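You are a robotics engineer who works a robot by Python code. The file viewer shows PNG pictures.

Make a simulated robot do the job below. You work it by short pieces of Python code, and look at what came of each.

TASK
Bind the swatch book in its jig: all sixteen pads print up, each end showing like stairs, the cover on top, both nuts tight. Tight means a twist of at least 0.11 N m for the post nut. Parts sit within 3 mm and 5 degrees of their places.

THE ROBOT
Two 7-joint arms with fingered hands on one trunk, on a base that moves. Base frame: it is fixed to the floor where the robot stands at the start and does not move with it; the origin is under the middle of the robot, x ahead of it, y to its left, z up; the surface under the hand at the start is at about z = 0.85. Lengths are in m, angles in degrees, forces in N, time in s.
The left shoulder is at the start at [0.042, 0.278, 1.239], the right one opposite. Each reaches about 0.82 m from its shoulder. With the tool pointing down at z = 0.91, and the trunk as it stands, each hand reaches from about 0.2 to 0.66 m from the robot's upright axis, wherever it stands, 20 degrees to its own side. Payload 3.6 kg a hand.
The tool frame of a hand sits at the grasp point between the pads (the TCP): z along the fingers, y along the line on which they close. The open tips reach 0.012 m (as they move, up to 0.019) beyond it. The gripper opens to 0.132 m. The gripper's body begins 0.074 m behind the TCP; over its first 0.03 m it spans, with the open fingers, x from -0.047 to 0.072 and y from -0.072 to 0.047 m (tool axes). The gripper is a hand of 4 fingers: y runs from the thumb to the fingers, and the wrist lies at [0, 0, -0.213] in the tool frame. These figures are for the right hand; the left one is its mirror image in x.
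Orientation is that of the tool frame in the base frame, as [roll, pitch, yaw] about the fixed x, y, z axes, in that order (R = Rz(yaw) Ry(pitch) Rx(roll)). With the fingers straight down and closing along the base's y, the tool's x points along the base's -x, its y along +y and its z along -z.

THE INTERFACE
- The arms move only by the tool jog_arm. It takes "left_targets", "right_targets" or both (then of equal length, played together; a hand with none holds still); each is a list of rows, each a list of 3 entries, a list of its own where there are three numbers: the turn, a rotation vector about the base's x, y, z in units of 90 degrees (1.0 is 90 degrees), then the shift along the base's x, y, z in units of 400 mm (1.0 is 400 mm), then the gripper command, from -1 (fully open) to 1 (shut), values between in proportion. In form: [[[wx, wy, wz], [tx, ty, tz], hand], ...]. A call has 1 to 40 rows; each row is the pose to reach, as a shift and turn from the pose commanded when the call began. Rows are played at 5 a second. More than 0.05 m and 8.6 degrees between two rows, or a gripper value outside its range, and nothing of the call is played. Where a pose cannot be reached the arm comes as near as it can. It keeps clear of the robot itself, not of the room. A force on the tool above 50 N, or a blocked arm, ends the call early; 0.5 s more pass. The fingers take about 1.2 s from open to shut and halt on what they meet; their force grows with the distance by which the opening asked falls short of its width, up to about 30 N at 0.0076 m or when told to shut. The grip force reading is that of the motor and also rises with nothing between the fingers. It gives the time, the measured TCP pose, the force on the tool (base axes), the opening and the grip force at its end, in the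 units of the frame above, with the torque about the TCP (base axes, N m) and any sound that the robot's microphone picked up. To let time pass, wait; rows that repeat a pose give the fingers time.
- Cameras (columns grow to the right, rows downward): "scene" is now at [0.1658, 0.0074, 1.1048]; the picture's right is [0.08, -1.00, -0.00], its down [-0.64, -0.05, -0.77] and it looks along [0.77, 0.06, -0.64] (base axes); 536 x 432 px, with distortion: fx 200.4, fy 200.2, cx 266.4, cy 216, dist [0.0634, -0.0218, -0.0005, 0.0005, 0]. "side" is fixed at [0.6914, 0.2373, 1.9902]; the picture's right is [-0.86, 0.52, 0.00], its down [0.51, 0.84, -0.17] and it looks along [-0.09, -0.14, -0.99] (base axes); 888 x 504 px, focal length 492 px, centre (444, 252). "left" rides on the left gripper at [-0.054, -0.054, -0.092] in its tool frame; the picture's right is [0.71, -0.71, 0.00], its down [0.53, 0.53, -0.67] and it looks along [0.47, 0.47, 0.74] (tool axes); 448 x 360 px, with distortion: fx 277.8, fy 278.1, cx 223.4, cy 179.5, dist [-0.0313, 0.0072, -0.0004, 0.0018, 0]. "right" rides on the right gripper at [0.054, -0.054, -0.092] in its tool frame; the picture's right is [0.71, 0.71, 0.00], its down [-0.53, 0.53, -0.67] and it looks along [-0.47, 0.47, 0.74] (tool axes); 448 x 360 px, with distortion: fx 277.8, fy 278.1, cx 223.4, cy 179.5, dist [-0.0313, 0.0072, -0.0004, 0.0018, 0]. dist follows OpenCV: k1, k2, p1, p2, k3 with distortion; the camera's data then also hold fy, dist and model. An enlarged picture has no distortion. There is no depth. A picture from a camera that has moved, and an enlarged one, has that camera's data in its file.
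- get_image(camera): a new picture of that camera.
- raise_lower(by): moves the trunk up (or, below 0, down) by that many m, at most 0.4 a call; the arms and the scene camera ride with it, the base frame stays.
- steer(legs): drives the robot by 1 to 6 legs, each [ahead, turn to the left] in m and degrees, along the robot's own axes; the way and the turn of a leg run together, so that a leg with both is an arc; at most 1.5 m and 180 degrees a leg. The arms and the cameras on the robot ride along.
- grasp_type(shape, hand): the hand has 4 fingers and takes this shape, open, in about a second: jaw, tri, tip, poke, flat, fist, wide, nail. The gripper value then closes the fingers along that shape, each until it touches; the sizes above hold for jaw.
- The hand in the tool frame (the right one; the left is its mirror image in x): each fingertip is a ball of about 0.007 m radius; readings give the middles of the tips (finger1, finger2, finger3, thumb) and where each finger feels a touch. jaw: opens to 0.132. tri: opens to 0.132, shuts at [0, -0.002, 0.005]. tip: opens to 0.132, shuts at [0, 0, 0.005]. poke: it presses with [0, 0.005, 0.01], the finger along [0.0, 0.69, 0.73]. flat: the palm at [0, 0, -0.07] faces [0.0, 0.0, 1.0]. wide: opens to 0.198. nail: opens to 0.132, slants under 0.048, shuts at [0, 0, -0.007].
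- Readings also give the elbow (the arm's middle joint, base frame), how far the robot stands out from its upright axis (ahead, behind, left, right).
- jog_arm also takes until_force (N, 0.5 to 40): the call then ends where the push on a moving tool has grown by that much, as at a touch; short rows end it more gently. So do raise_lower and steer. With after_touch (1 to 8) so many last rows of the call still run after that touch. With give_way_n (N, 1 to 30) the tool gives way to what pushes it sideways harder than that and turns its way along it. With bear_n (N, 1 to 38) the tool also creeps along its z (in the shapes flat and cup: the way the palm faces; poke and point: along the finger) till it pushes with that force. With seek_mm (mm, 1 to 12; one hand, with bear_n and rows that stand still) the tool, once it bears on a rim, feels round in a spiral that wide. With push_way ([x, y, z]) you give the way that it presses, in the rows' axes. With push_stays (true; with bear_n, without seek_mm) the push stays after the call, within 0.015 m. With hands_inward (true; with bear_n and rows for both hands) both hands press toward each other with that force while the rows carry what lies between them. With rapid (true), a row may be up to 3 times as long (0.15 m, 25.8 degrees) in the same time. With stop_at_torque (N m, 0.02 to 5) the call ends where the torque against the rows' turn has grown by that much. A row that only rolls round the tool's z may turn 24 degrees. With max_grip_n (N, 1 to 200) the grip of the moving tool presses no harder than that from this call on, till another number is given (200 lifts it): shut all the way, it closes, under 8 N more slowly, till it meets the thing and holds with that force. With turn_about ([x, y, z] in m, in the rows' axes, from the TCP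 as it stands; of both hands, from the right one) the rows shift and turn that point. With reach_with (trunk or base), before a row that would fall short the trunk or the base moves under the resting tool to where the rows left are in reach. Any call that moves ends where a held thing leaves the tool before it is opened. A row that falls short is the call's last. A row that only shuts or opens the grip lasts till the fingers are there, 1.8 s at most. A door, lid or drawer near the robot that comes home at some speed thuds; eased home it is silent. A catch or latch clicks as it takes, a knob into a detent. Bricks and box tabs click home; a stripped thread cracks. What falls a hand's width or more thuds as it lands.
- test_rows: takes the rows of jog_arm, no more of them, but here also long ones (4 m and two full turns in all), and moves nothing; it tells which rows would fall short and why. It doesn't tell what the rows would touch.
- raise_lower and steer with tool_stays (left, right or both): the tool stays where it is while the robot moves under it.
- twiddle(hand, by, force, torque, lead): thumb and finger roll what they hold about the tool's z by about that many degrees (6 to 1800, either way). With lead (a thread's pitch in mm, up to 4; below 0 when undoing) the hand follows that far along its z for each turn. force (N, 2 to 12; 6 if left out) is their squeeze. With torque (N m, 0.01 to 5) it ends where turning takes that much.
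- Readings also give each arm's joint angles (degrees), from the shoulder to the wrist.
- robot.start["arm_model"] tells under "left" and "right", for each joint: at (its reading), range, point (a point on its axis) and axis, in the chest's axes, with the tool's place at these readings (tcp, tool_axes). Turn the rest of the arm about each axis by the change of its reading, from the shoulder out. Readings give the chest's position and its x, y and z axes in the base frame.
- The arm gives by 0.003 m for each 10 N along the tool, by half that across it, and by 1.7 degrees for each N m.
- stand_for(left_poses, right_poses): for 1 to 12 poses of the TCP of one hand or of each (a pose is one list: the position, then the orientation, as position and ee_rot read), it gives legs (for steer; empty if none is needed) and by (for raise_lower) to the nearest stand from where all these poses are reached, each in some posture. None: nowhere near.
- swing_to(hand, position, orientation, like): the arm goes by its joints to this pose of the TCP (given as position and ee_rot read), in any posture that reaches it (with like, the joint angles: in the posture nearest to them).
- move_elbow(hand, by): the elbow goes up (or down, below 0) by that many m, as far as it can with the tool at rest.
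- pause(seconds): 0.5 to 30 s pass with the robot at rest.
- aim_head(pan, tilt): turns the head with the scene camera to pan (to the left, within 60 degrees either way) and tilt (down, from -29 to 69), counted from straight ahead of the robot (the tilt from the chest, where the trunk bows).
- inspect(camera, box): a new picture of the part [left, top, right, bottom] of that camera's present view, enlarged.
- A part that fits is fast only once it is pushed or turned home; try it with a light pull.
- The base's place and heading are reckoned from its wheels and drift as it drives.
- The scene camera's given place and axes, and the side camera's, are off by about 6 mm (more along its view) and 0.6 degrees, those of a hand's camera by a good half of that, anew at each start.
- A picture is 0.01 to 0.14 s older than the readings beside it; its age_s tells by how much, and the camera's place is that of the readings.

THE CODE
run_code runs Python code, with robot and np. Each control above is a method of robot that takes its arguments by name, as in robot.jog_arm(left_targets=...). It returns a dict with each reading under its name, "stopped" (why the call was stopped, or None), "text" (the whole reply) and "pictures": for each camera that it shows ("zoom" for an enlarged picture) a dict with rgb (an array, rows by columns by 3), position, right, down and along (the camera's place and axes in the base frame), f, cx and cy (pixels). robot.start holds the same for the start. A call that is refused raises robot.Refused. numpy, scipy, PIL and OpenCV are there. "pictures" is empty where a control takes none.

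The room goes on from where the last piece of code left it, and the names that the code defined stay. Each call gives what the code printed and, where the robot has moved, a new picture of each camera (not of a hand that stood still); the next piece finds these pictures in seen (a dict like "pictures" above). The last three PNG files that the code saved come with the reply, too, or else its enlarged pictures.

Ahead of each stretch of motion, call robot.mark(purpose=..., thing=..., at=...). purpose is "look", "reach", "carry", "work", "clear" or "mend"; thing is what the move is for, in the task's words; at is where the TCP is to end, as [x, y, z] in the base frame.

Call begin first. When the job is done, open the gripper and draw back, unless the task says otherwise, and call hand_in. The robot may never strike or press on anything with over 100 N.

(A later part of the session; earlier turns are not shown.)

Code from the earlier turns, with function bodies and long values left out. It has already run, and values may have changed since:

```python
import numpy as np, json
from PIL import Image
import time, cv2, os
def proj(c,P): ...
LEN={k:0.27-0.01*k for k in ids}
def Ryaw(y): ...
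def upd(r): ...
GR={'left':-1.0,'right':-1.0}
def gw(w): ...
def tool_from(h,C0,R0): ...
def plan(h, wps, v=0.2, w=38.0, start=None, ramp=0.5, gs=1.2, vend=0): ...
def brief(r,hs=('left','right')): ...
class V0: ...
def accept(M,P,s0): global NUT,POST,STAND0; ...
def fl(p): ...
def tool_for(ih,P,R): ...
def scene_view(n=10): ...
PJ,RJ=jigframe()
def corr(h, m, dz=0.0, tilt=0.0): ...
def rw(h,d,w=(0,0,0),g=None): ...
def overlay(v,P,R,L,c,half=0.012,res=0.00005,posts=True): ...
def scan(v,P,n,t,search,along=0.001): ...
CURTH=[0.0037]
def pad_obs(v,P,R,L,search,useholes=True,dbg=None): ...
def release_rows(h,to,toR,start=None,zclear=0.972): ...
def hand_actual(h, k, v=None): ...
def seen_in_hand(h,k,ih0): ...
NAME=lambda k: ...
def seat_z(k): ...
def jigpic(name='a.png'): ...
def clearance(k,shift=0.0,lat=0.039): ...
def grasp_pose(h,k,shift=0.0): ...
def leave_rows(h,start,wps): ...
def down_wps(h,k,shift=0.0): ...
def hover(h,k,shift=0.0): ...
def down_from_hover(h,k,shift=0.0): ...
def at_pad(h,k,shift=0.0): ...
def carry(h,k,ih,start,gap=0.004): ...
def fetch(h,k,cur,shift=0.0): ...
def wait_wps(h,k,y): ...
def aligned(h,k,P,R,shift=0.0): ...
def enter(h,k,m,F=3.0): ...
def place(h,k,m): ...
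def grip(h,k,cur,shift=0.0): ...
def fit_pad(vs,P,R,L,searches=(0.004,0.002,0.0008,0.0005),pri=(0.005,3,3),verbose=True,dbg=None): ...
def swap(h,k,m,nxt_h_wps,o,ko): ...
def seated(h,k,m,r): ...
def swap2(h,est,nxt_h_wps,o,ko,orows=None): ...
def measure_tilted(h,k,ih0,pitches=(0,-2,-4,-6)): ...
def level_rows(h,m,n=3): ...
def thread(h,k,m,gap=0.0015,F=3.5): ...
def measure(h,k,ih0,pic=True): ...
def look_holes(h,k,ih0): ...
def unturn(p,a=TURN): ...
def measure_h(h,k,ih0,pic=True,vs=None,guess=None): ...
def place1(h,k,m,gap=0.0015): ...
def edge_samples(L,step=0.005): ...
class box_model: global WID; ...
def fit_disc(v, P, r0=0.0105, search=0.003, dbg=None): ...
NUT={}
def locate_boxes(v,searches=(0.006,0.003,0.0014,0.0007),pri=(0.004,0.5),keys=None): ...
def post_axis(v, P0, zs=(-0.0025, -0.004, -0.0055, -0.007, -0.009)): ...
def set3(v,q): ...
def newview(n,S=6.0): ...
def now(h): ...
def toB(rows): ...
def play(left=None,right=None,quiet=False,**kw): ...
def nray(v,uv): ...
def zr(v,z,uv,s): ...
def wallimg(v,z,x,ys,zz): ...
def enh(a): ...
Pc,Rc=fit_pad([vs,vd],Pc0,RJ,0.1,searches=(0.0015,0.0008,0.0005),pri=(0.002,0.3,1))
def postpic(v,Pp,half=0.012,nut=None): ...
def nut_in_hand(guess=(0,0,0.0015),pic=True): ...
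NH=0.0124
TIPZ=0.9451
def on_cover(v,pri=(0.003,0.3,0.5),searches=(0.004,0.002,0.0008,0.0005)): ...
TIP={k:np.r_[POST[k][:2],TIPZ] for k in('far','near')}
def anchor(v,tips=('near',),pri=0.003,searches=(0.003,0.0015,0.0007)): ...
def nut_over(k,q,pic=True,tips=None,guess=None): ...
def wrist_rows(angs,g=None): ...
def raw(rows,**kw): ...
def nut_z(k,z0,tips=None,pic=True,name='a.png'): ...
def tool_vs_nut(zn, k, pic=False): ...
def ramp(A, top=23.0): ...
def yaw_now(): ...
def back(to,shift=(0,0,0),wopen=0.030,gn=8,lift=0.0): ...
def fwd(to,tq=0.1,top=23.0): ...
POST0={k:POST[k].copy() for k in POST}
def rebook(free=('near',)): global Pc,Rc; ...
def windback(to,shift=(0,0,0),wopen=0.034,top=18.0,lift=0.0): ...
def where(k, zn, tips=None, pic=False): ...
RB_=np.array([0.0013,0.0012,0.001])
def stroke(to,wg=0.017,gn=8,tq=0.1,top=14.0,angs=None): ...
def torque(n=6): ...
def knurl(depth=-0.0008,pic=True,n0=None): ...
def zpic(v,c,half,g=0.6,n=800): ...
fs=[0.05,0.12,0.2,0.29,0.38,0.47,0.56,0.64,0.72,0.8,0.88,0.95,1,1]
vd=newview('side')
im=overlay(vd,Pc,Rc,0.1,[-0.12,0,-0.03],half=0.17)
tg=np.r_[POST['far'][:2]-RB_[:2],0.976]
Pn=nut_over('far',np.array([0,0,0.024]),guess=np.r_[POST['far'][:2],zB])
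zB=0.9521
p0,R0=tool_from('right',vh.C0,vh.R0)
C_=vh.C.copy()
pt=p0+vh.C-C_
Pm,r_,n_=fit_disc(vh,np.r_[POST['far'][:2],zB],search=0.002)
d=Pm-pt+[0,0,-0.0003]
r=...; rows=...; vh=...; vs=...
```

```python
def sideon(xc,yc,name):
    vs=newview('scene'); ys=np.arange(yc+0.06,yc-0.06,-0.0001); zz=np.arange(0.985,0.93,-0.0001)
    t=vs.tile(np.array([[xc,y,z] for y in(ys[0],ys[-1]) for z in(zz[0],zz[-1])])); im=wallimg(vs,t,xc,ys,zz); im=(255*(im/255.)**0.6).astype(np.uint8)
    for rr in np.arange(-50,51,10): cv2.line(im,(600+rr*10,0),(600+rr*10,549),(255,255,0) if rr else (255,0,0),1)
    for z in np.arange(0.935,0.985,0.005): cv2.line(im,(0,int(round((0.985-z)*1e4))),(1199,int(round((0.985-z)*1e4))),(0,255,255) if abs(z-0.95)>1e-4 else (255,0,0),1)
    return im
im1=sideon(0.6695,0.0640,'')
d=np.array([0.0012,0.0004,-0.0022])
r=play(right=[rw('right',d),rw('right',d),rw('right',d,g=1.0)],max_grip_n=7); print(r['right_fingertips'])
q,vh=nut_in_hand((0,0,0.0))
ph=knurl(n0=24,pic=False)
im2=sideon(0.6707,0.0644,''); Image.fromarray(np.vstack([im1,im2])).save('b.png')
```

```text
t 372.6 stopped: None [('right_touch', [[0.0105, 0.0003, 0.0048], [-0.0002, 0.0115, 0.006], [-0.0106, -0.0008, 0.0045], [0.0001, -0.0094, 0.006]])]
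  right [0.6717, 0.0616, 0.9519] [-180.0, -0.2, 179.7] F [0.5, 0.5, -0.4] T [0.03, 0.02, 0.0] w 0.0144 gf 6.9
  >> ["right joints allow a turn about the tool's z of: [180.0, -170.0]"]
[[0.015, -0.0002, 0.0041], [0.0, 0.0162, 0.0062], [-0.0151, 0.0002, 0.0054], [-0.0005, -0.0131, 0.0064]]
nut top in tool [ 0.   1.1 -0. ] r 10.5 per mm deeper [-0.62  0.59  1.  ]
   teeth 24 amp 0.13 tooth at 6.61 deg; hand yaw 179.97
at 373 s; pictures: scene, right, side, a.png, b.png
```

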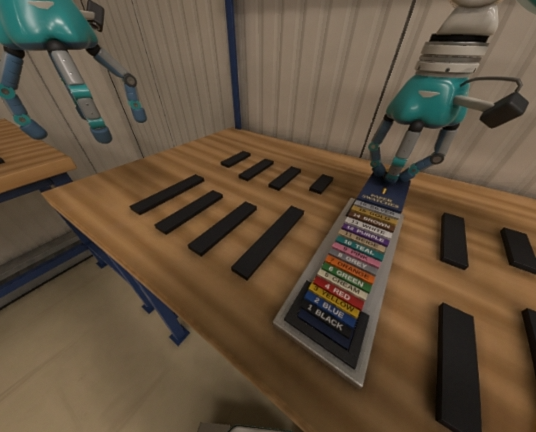

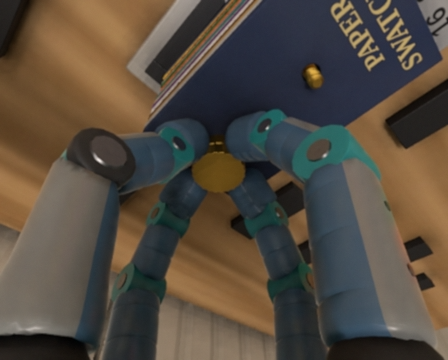

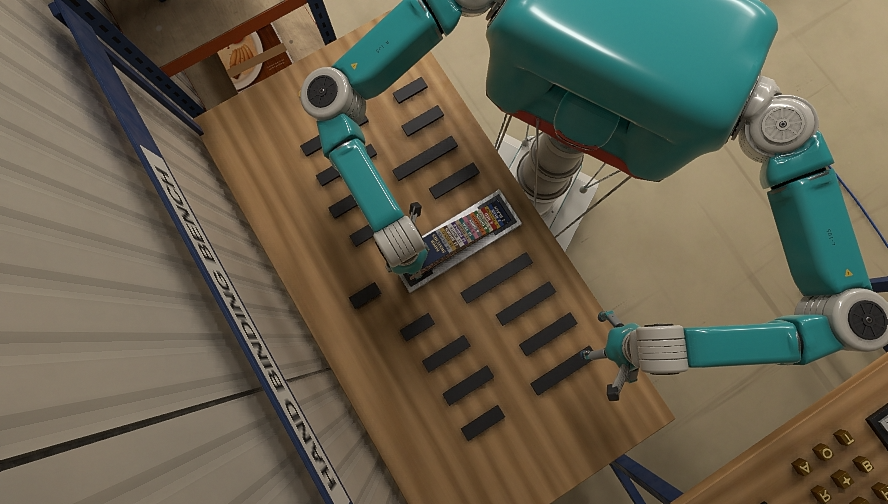

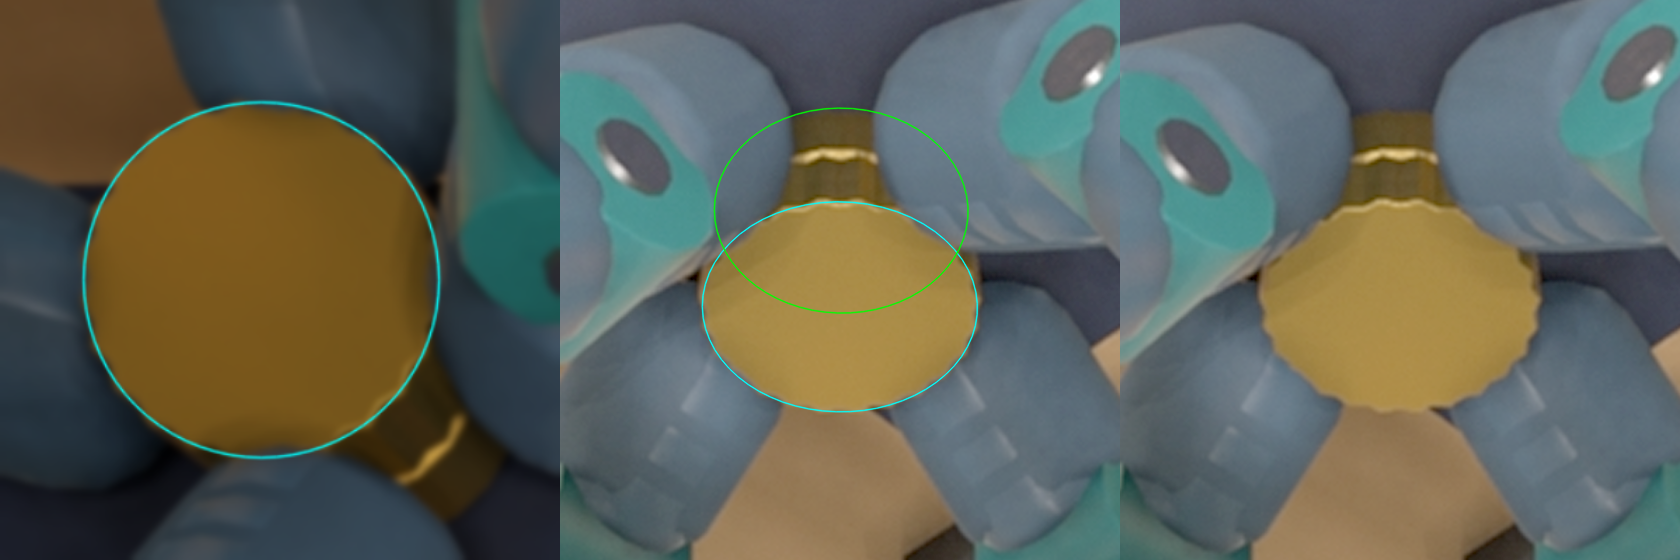

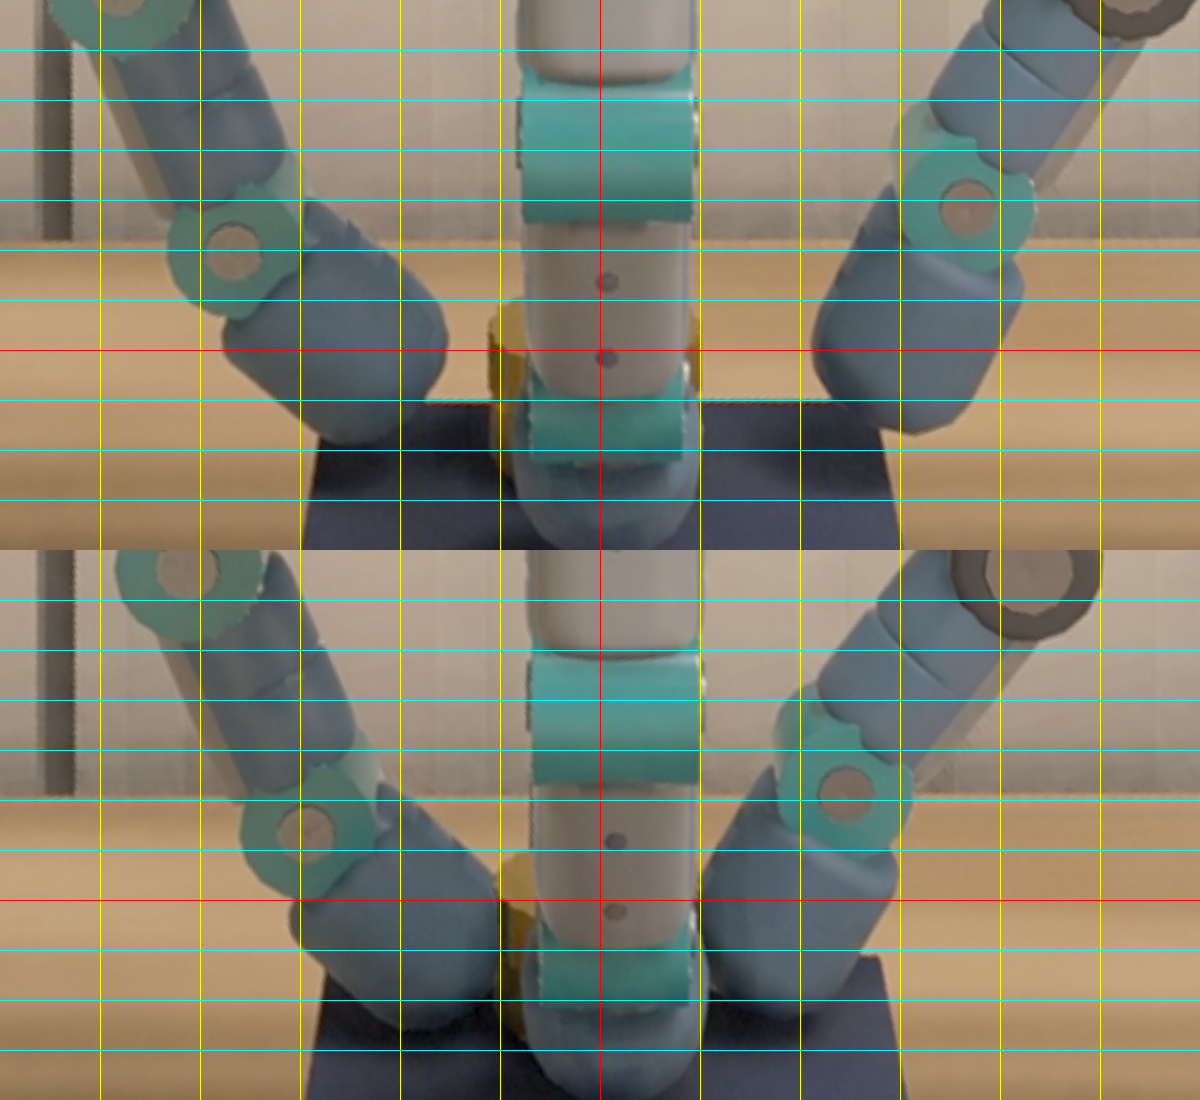

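```python
robot.mark(purpose='work',thing='first post nut',at=fl(now('right')[0]))
r,a=stroke(0,wg=0.0,gn=18,tq=0.15,angs=[0,0]+list(np.arange(1.25,25.1,1.25)))
T_=torque(4)
ph=knurl(depth=0,n0=24,pic=False)
q,vh=nut_in_hand((0,0,0.0))
vs=newview('scene'); vd=newview('side'); Px,Rx=fit_pad([vs,vd],Pc,Rc,0.1,searches=(0.003,0.0015,0.0008,0.0005),pri=(0.002,1,1))
```

```text
t 374.7 stopped: stopped in row 7 (right hand): the torque grew by the amount asked; the commanded pose is now the measured one [('right_touch', [[0.0104, -0.0003, 0.0051], [0.0002, 0.0113, 0.006], [-0.0109, 0.0007, 0.0054], [0.0005, -0.0098, 0.0056]])]
  right [0.6711, 0.0615, 0.952] [-179.9, 0.0, 175.0] F [-0.5, -1.2, 1.9] T [0.0, -0.01, 0.09] w 0.0144 gf 17.9
  >> ["right joints allow a turn about the tool's z of: [180.0, -170.0]", 'stopped in row 7 (right hand): the torque grew by the amount asked; the commanded pose is now the measured one']
   turned 4.7 [64.2, 41.4, -59.1, 92.1, 74.7, -94.0, 4.0] [0.6385, -0.2289, 1.156]
   Tz [0.1, 0.11, 0.12, 0.11] mean T [ 0.012 -0.008  0.11 ] F [ 0.02 -0.44  1.58] w 0.0144 gf 18.7 [[0.0097, -0.0001, 0.005], [-0.0002, 0.0115, 0.0059], [-0.0109, 0.001, 0.0054], [0.0007, -0.0093, 0.0051]]
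   teeth 24 amp 0.142 tooth at 6.28 deg; hand yaw 175.36
nut top in tool [-0.36  1.73 -0.  ] r 10.6 per mm deeper [-0.62  0.6   1.  ]
   scene edges 73 / 73 holes 0 / 0 med 0.39
   side edges 55 / 56 holes 0 / 0 med 0.24
   pad [670.81  64.05 937.26] rpy [0.09 0.01 0.35] sd [0.05 0.04 0.08] [0.2  0.06 0.05]
at 377 s; pictures: scene, right, side, a.png
```

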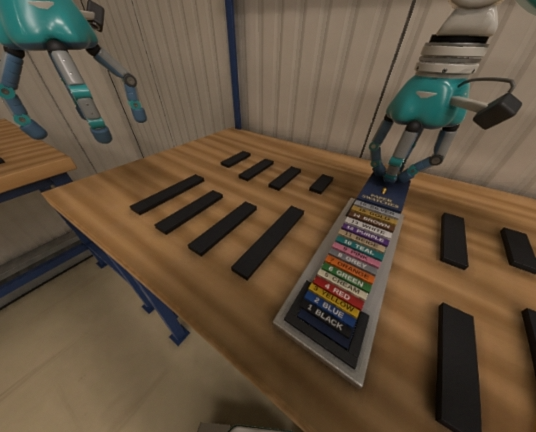

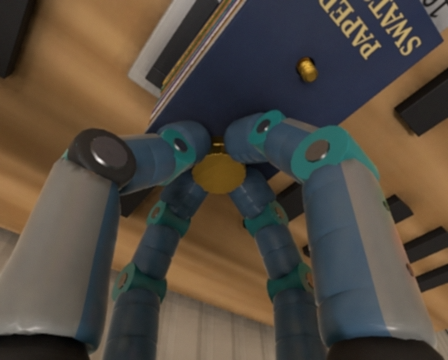

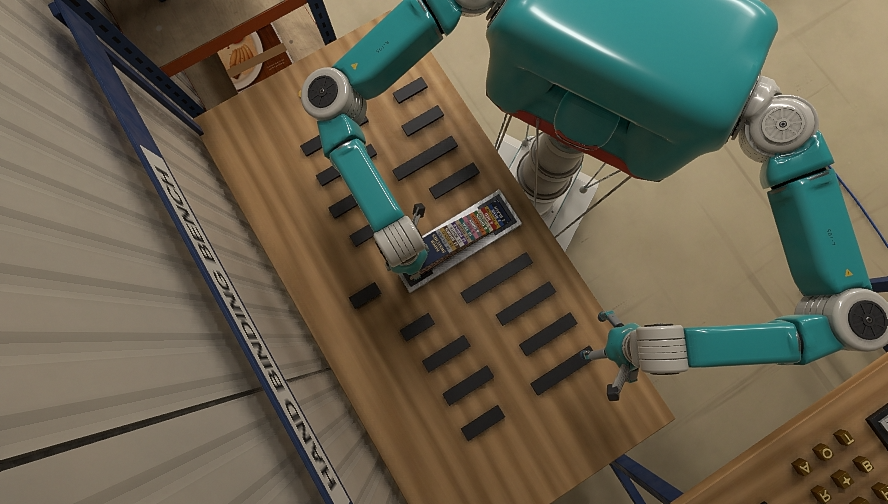

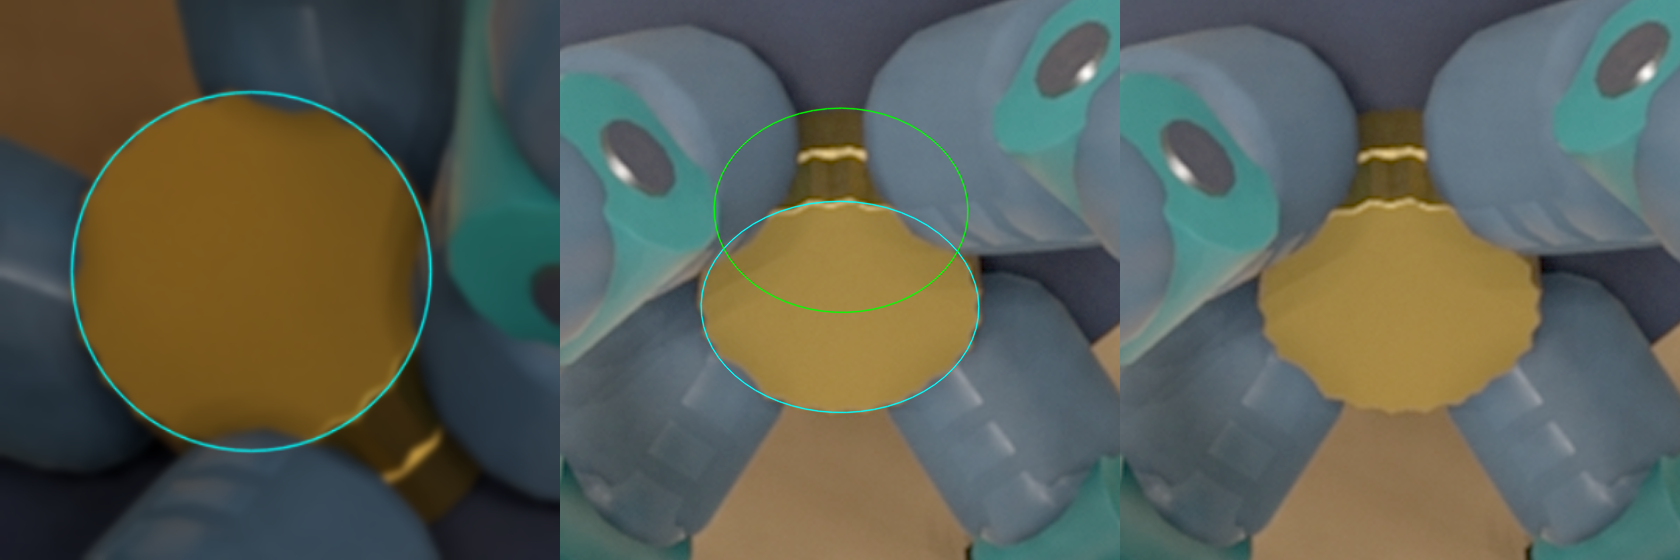

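```python
r,a=stroke(0,wg=0.0,gn=18,tq=0.14,angs=[0.75,1.5,2.25,3.0])
T_=torque(4)
ph=knurl(depth=0,n0=24,pic=False)
```

```text
t 378.1 stopped: None [('right_touch', [[0.0102, 0.0001, 0.0048], [-0.0006, 0.012, 0.006], [-0.0114, 0.0011, 0.0054], [-0.0003, -0.0088, 0.0047]])]
  right [0.671, 0.0614, 0.9521] [-180.0, -0.2, 172.0] F [0.5, -0.5, 0.3] T [0.0, -0.02, 0.17] w 0.0144 gf 17.8
  >> ["right joints allow a turn about the tool's z of: [170.0, -180.0]"]
   turned 3.0 [64.0, 41.3, -58.8, 92.1, 74.6, -94.2, 6.9] [0.6384, -0.2248, 1.1542]
   Tz [0.16, 0.2, 0.19, 0.18] mean T [ 0.02  -0.01   0.182] F [ 0.31  0.29 -0.07] w 0.0144 gf 18.2 [[0.0104, -0.0005, 0.0053], [-0.0001, 0.0119, 0.0058], [-0.0108, 0.0008, 0.0051], [-0.0005, -0.0091, 0.0048]]
   teeth 24 amp 0.143 tooth at 4.19 deg; hand yaw 172.31
at 380 s; pictures: scene, side, 3186_zoom.png
```

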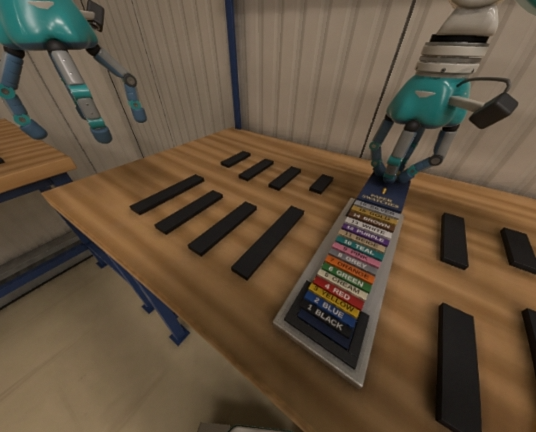

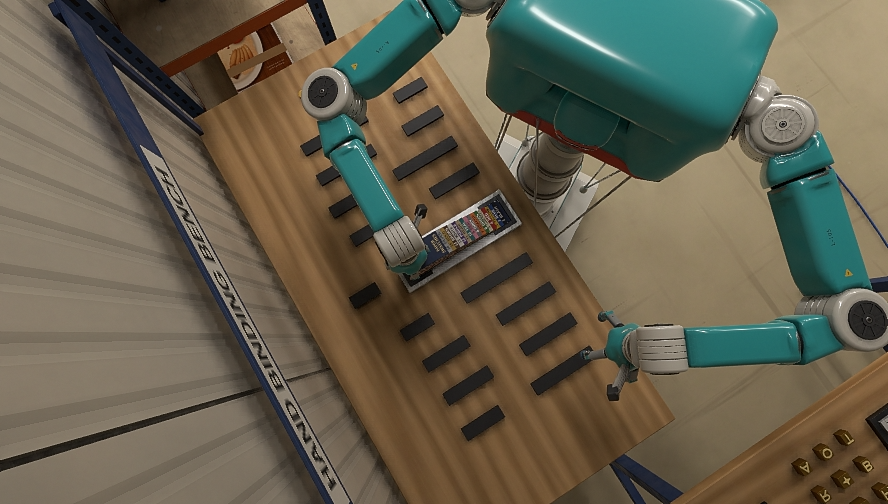

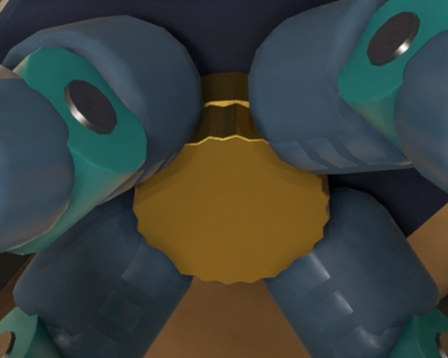

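```python
NA=NUT['A']; p0,R0=now('right')
GR0=GR['right']; GR['right']=gw(0.034)
wps=[(np.r_[p0[:2],0.985],None,None,0.012,0.12),(np.array([0.675,-0.10,0.985]),None,gw(0.04),0.06),(NA+[-0.001,0.0,0.07],Ryaw(195),None,0.03),(NA+[-0.001,-0.001,0.022],None,None,0,0.1)]
rows=plan('right',wps,start=(p0,R0)); GR['right']=GR0
rows=[rw('right',[0,0,0],g=gw(0.034))]+rows
t=robot.test_rows(right_targets=toB(rows))['text']; print(len(rows),t)
if t.startswith('every row'):
    robot.mark(purpose='reach',thing='second post nut',at=fl(NA))
    r=play(right=rows+[rows[-1]],max_grip_n=6); print(r['right_joint angles'],r['right_elbow'])
    zB=nut_z('far',0.9521,name='b.png')
```

```text
20 every row is in reach
right fingertips at the last pose, as now bent (base frame): [[0.665, -0.448, 0.88], [0.674, -0.429, 0.879], [0.692, -0.441, 0.88], [0.682, -0.457, 0.88]]
t 385.4 stopped: None []
  right [0.6787, -0.4454, 0.8849] [179.8, 0.3, -165.6] F [-0.4, -0.1, 0.1] T [-0.01, 0.02, 0.01] w 0.0384 gf 0.1
  >> ["right joints allow a turn about the tool's z of: [250.0, -90.0]"]
[11.4, 110.2, -58.8, 103.1, 105.9, -40.6, -78.2] [0.4906, -0.5054, 1.3131]
   scene camera shifted [-0.21 -0.04  0.17] edges 74 / 74 tips [array([0.04, 0.01, 0.09])]
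   nut top z 952.06 y off -0.0 gap to cover 2.35 r 10.6
at 385 s; pictures: scene, right, side, b.png
```

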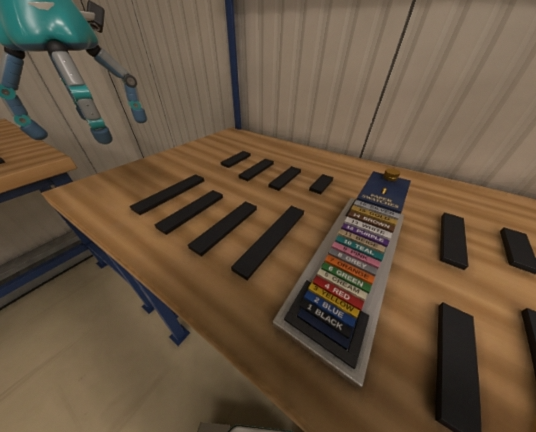

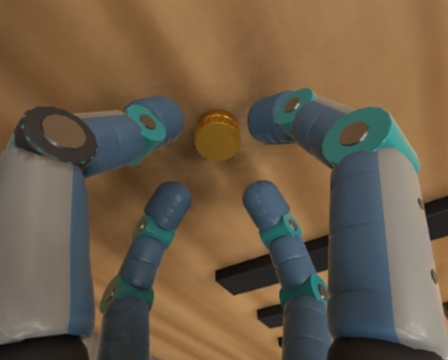

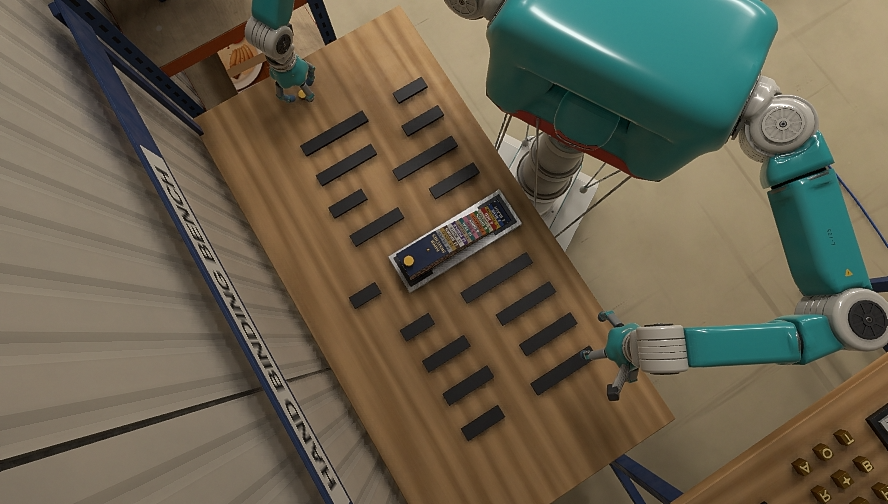

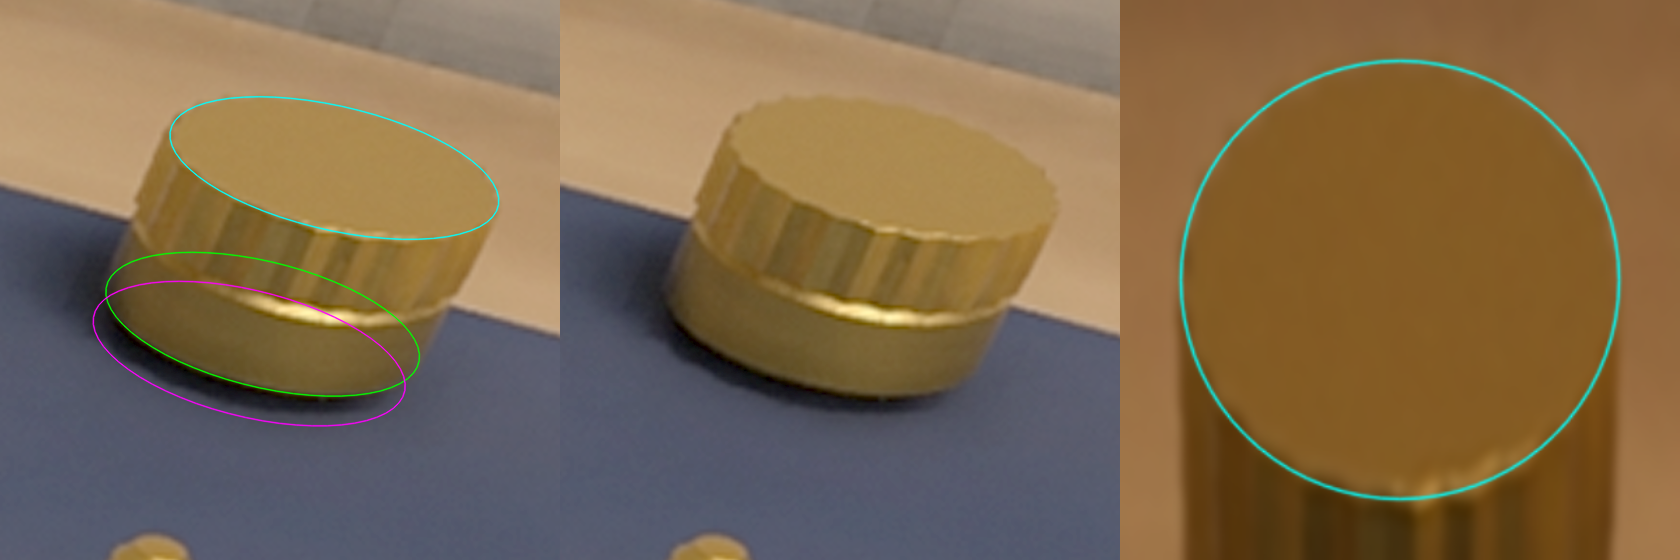

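```python
vh=newview('right',5); dbg=[]
p0,R0=tool_from('right',vh.C0,vh.R0); print(p0)
Pm,r_,n_=fit_disc(vh,np.r_[NA[:2],0.8642],search=0.004,dbg=dbg); print(Pm,r_,'in tool',R0.inv().apply(Pm-p0)*1e3)
Pm=vh.C+(Pm-vh.C)*(1+0.5*(0.0105/r_-1)); print('in tool',R0.inv().apply(Pm-p0)*1e3)
d=Pm-p0+[0,0,0.0012]-R0.apply([0,0.0005,0])
if np.abs(d[:2]).max()<0.004 and -0.024<d[2]<-0.017:
    rows=[rw('right',d*np.array([a,a,b]),g=gw(0.036)) for a,b in((0.6,0.2),(1,0.5),(1,0.75),(1,0.92),(1,1))]
    r=play(right=rows+[rows[-1]],until_force=4)
    q,vh=nut_in_hand((0,0,0.0012))
```

```text
[ 0.67808371 -0.44205278  0.88557396]
[ 0.6783214  -0.44142757  0.8642    ] 0.010499999999999999 in tool [-0.24908837  0.49526388 21.37723443]
in tool [-0.24908837  0.49526388 21.37723443]
t 386.8 stopped: None []
  right [0.6786, -0.4448, 0.8641] [179.8, 0.2, -165.6] F [0.3, 1.0, -0.3] T [-0.03, 0.0, 0.02] w 0.0367 gf 0.0
  >> ["right joints allow a turn about the tool's z of: [250.0, -90.0]"]
nut top in tool [0.19 0.87 1.2 ] r 10.6 per mm deeper [-0.6   0.58  1.  ]
at 387 s; pictures: scene, right, side, a.png
```

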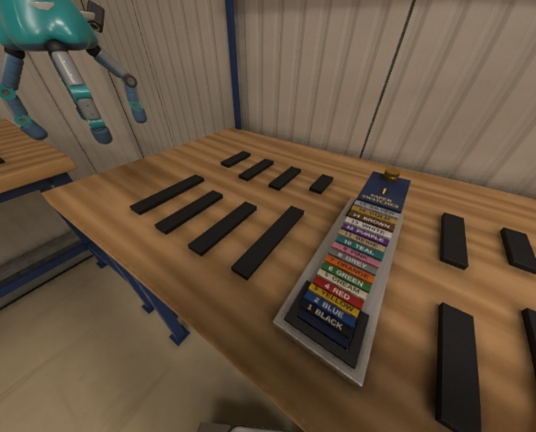

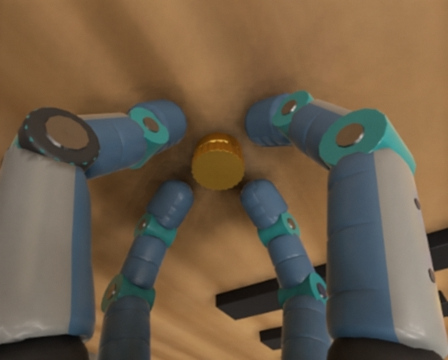

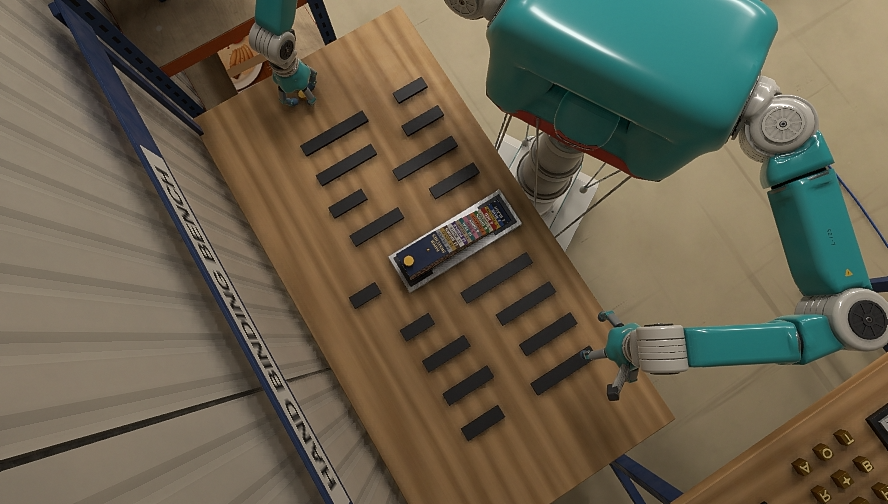

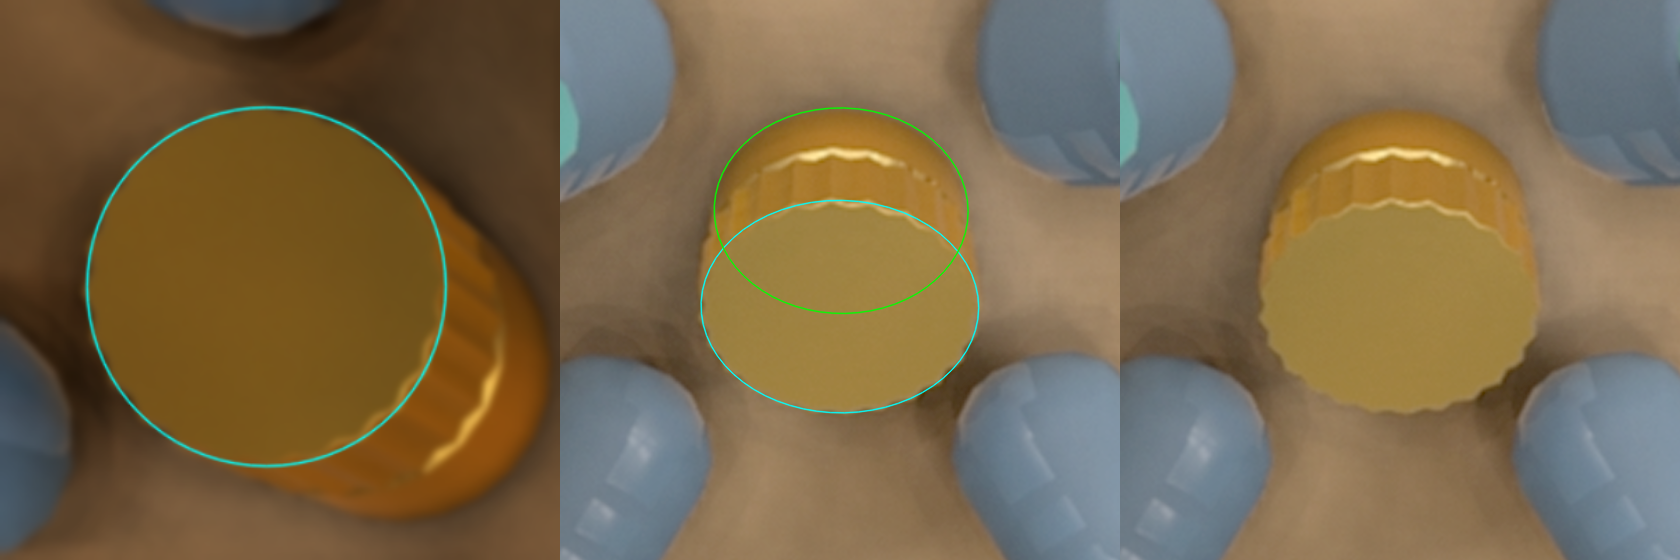

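```python
rebook()
vs=newview('scene'); vd=newview('side')
print('first nut by side',(fit_disc(vd,np.r_[POST['far'][:2],0.9521],search=0.002)[0]-POST['far'])[:2]*1e3)
print(LEN)
# each pad's tail: end and both long edges, from the side camera, against the jig's first line
for k in range(1,18):
    z=POST0['base'][2]+0.0041*k+(0.0008 if k==17 else 0); P_=np.r_[POST0['far'][:2],z]; x=0.016-LEN[k]; o=[]
    for m_,n,t in(([x,0.024,0],[1,0,0],[0,1,0]),([x,-0.024,0],[1,0,0],[0,1,0]),([x+0.005,-0.029,0],[0,1,0],[1,0,0]),([x+0.005,0.029,0],[0,1,0],[1,0,0])):
        s=scan(vd,P_+RJ@np.array(m_),RJ@np.array(n,float),RJ@np.array(t,float),0.0035,along=0.002)
        o.append([(round(float(a)*1e3,1),int(g)) for a,g in sorted(s[0],key=lambda q:-q[1])[:2]])
    print(k,o)
# top view, rectified along the stairs
t=vd.tile(np.array([[0.38,0.02,0.86],[0.38,0.11,0.86],[0.70,0.02,0.95],[0.70,0.11,0.95]]))
xs=np.arange(-0.30,0.035,0.0002); ys=np.arange(0.045,-0.045,-0.0002); X,Y=np.meshgrid(xs,ys)
Z=np.interp(X,[0.016-LEN[1]+0.006,0.016-LEN[17]+0.006],[0.8709,0.9373])
W=POST0['far']*[1,1,0]+np.stack([X,Y,Z],-1)@RJ.T; uv=proj(vd.c(t),W).astype(np.float32)
im=cv2.remap(t['rgb'],uv[...,0],uv[...,1],cv2.INTER_CUBIC)
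for y in(0.029,-0.029): cv2.line(im,(0,int((0.045-y)/0.0002)),(im.shape[1],int((0.045-y)/0.0002)),(0,255,0),1)
Image.fromarray(im).save('a.png')
```

```text
scene edges 78 / 78 holes 0 / 0 med 0.3
   side edges 65 / 65 holes 0 / 0 med 0.11
   pad [670.8   63.99 937.34] rpy [ 0.02 -0.03  0.34] sd [0.05 0.03 0.04] [0.08 0.04 0.04]
   side sees tip near off [0. 0.] scene flanks [ 0.15 -0.15]
   book shift [0.01 0.01 0.  ]
first nut by side [ 0.1 -0.1]
{1: 0.26, 2: 0.25, 3: 0.24000000000000002, 4: 0.23, 5: 0.22000000000000003, 6: 0.21000000000000002, 7: 0.2, 8: 0.19, 9: 0.18000000000000002, 10: 0.17, 11: 0.16000000000000003, 12: 0.15000000000000002, 13: 0.14, 14: 0.13, 15: 0.12000000000000002, 16: 0.11000000000000001, 17: 0.1}
1 [[(2.9, 5), (0.8, 4)], [(0.3, 7)], [(-0.6, 38), (0.6, 22)], [(2.6, 23), (1.9, 14)]]
2 [[(1.4, 36), (-0.7, 14)], [(0.7, 31)], [(0.1, 42), (1.4, 33)], [(1.8, 35), (3.1, 11)]]
3 [[(1.9, 82)], [(1.2, 71)], [(1.7, 96), (0.9, 46)], [(1.7, 63), (-1.3, 2)]]
4 [[(0.5, 19), (-0.6, 16)], [(0.2, 39), (-3.1, 2)], [(0.4, 24), (-2.6, 1)], [(0.2, 37), (2.7, 33)]]
5 [[(1.7, 109), (2.6, 15)], [(1.3, 101), (2.2, 8)], [(0.3, 53), (1.1, 8)], [(0.3, 80), (2.3, 38)]]
6 [[(0.7, 69), (-1.3, 2)], [(0.5, 75), (-1.7, 2)], [(-0.7, 152), (-1.6, 3)], [(1.4, 47), (-1.0, 35)]]
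7 [[(0.7, 51), (3.0, 2)], [(0.7, 54), (2.9, 21)], [(-0.6, 126)], [(-0.8, 50), (1.9, 45)]]
8 [[(1.5, 27), (-1.4, 16)], [(1.6, 29), (-1.4, 11)], [(-0.4, 125), (0.5, 3)], [(1.5, 49), (-0.7, 46)]]
9 [[(1.1, 45), (-2.7, 2)], [(1.1, 44), (-1.9, 2)], [(-0.5, 102), (1.4, 2)], [(2.0, 60), (-0.8, 60)]]
10 [[(0.6, 36)], [(0.7, 44), (-2.5, 2)], [(-1.0, 150), (-2.0, 3)], [(2.5, 52), (3.3, 49)]]
11 [[(1.1, 76), (-1.0, 1)], [(0.6, 77)], [(-0.3, 135), (0.4, 41)], [(0.0, 61), (3.0, 50)]]
12 [[(0.7, 42), (2.7, 14)], [(2.6, 48), (0.6, 47)], [(-0.9, 149), (0.0, 6)], [(3.5, 43), (-1.2, 37)]]
13 [[(0.6, 113), (-1.6, 22)], [(0.6, 114), (-1.1, 27)], [(-0.8, 55), (2.9, 1)], [(-1.1, 75), (0.9, 52)]]
14 [[(1.5, 77)], [(1.6, 84), (-3.2, 4)], [(-1.0, 153), (-1.9, 3)], [(0.2, 64), (-0.6, 56)]]
15 [[(1.4, 68), (-0.8, 18)], [(1.6, 69), (0.1, 27)], [(-1.0, 108)], [(0.8, 70), (-0.0, 60)]]
16 [[(1.3, 52), (2.0, 8)], [(1.3, 55), (3.5, 25)], [(-1.1, 77), (-1.9, 3)], [(1.4, 67), (-1.5, 58)]]
17 [[(0.8, 60), (-2.0, 6)], [(0.8, 66), (-2.9, 9)], [(-1.0, 162), (-1.9, 5)], [(2.0, 71), (1.3, 56)]]
at 387 s; pictures: a.png
```

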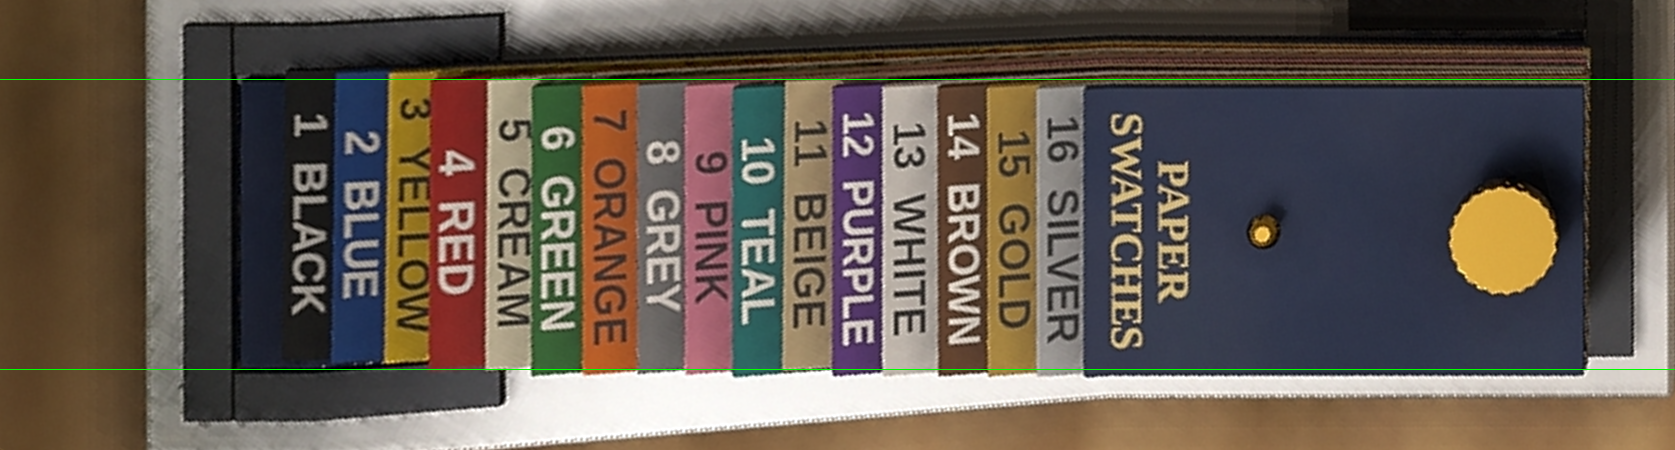

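```python
r=play(right=[rw('right',[0,0,0],g=1.0)],max_grip_n=6)
nt=lambda r:sum(t is not None for t in (r.get('right_touch') or []))
if nt(r)<4 or r['right_gripper_force']<4: r=play(right=[rw('right',[0,0,0],g=1.0)]*2)
q,vh=nut_in_hand((0,0,0.0007))
if nt(r)==4 and np.abs(q[:2]).max()<0.002:
    qA=q.copy(); p0,R0=now('right'); Rn=Ryaw(315)
    tgt=np.r_[POST['near'][:2],TIPZ+0.004+NH]-Rn.apply(qA)-[0.0012,0.0003,0.0005]
    wps=[(p0+[0,0,0.012],None,None,0.002,0.06),(p0+[0,0,0.05],None,None,0.02,0.15),(np.r_[p0[:2]+0.35*(tgt-p0)[:2],0.99],Ryaw(232),None,0.06),(np.r_[tgt[:2],0.99],Rn,None,0.015),(tgt,None,None,0,0.06)]
    rows=plan('right',wps,v=0.18,start=(p0,R0)); t=robot.test_rows(right_targets=toB(rows))['text']; print(len(rows),t)
    if t.startswith('every row'):
        robot.mark(purpose='carry',thing='second post nut',at=fl(tgt))
        r=play(right=rows+[rows[-1]]); print(r['right_joint angles'],r['right_elbow'])
        q,vh=nut_in_hand(qA)
        vs=newview('scene'); Image.fromarray(zpic(vs,[0.622,0.064,0.955],0.04,0.6,1000)).save('b.png')
```

```text
t 388.1 stopped: None [('right_touch', [[0.0113, -0.0006, 0.0054], [0.0004, 0.0118, 0.0058], [-0.0096, -0.0004, 0.0056], [0.0002, -0.0097, 0.0052]])]
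  right [0.6787, -0.4447, 0.8643] [179.8, 0.2, -165.6] F [-0.1, -0.1, 0.3] T [-0.03, 0.01, -0.04] w 0.0168 gf 5.4
  >> ["right joints allow a turn about the tool's z of: [250.0, -90.0]"]
nut top in tool [0.53 0.34 0.7 ] r 10.5 per mm deeper [-0.6   0.58  1.  ]
23 every row is in reach
right fingertips at the last pose, as now bent (base frame): [[0.635, 0.051, 0.956], [0.613, 0.052, 0.956], [0.613, 0.073, 0.956], [0.635, 0.073, 0.956]]
t 393.1 stopped: None [('right_touch', [[0.0105, 0.0, 0.0047], [0.0007, 0.012, 0.0042], [-0.0094, 0.0003, 0.0047], [0.0, -0.0095, 0.0057]])]
  right [0.623, 0.0637, 0.9604] [-179.7, 0.0, -45.3] F [-0.2, -0.2, -0.8] T [0.0, -0.01, 0.01] w 0.016 gf 5.7
  >> ["right joints allow a turn about the tool's z of: [300.0, -40.0]"]
[64.8, 41.7, -60.2, 101.9, 75.6, -95.3, -125.9] [0.639, -0.228, 1.1565]
nut top in tool [0.53 0.49 0.7 ] r 10.3 per mm deeper [-0.6   0.58  1.  ]
at 393 s; pictures: scene, right, side, a.png, b.png
```

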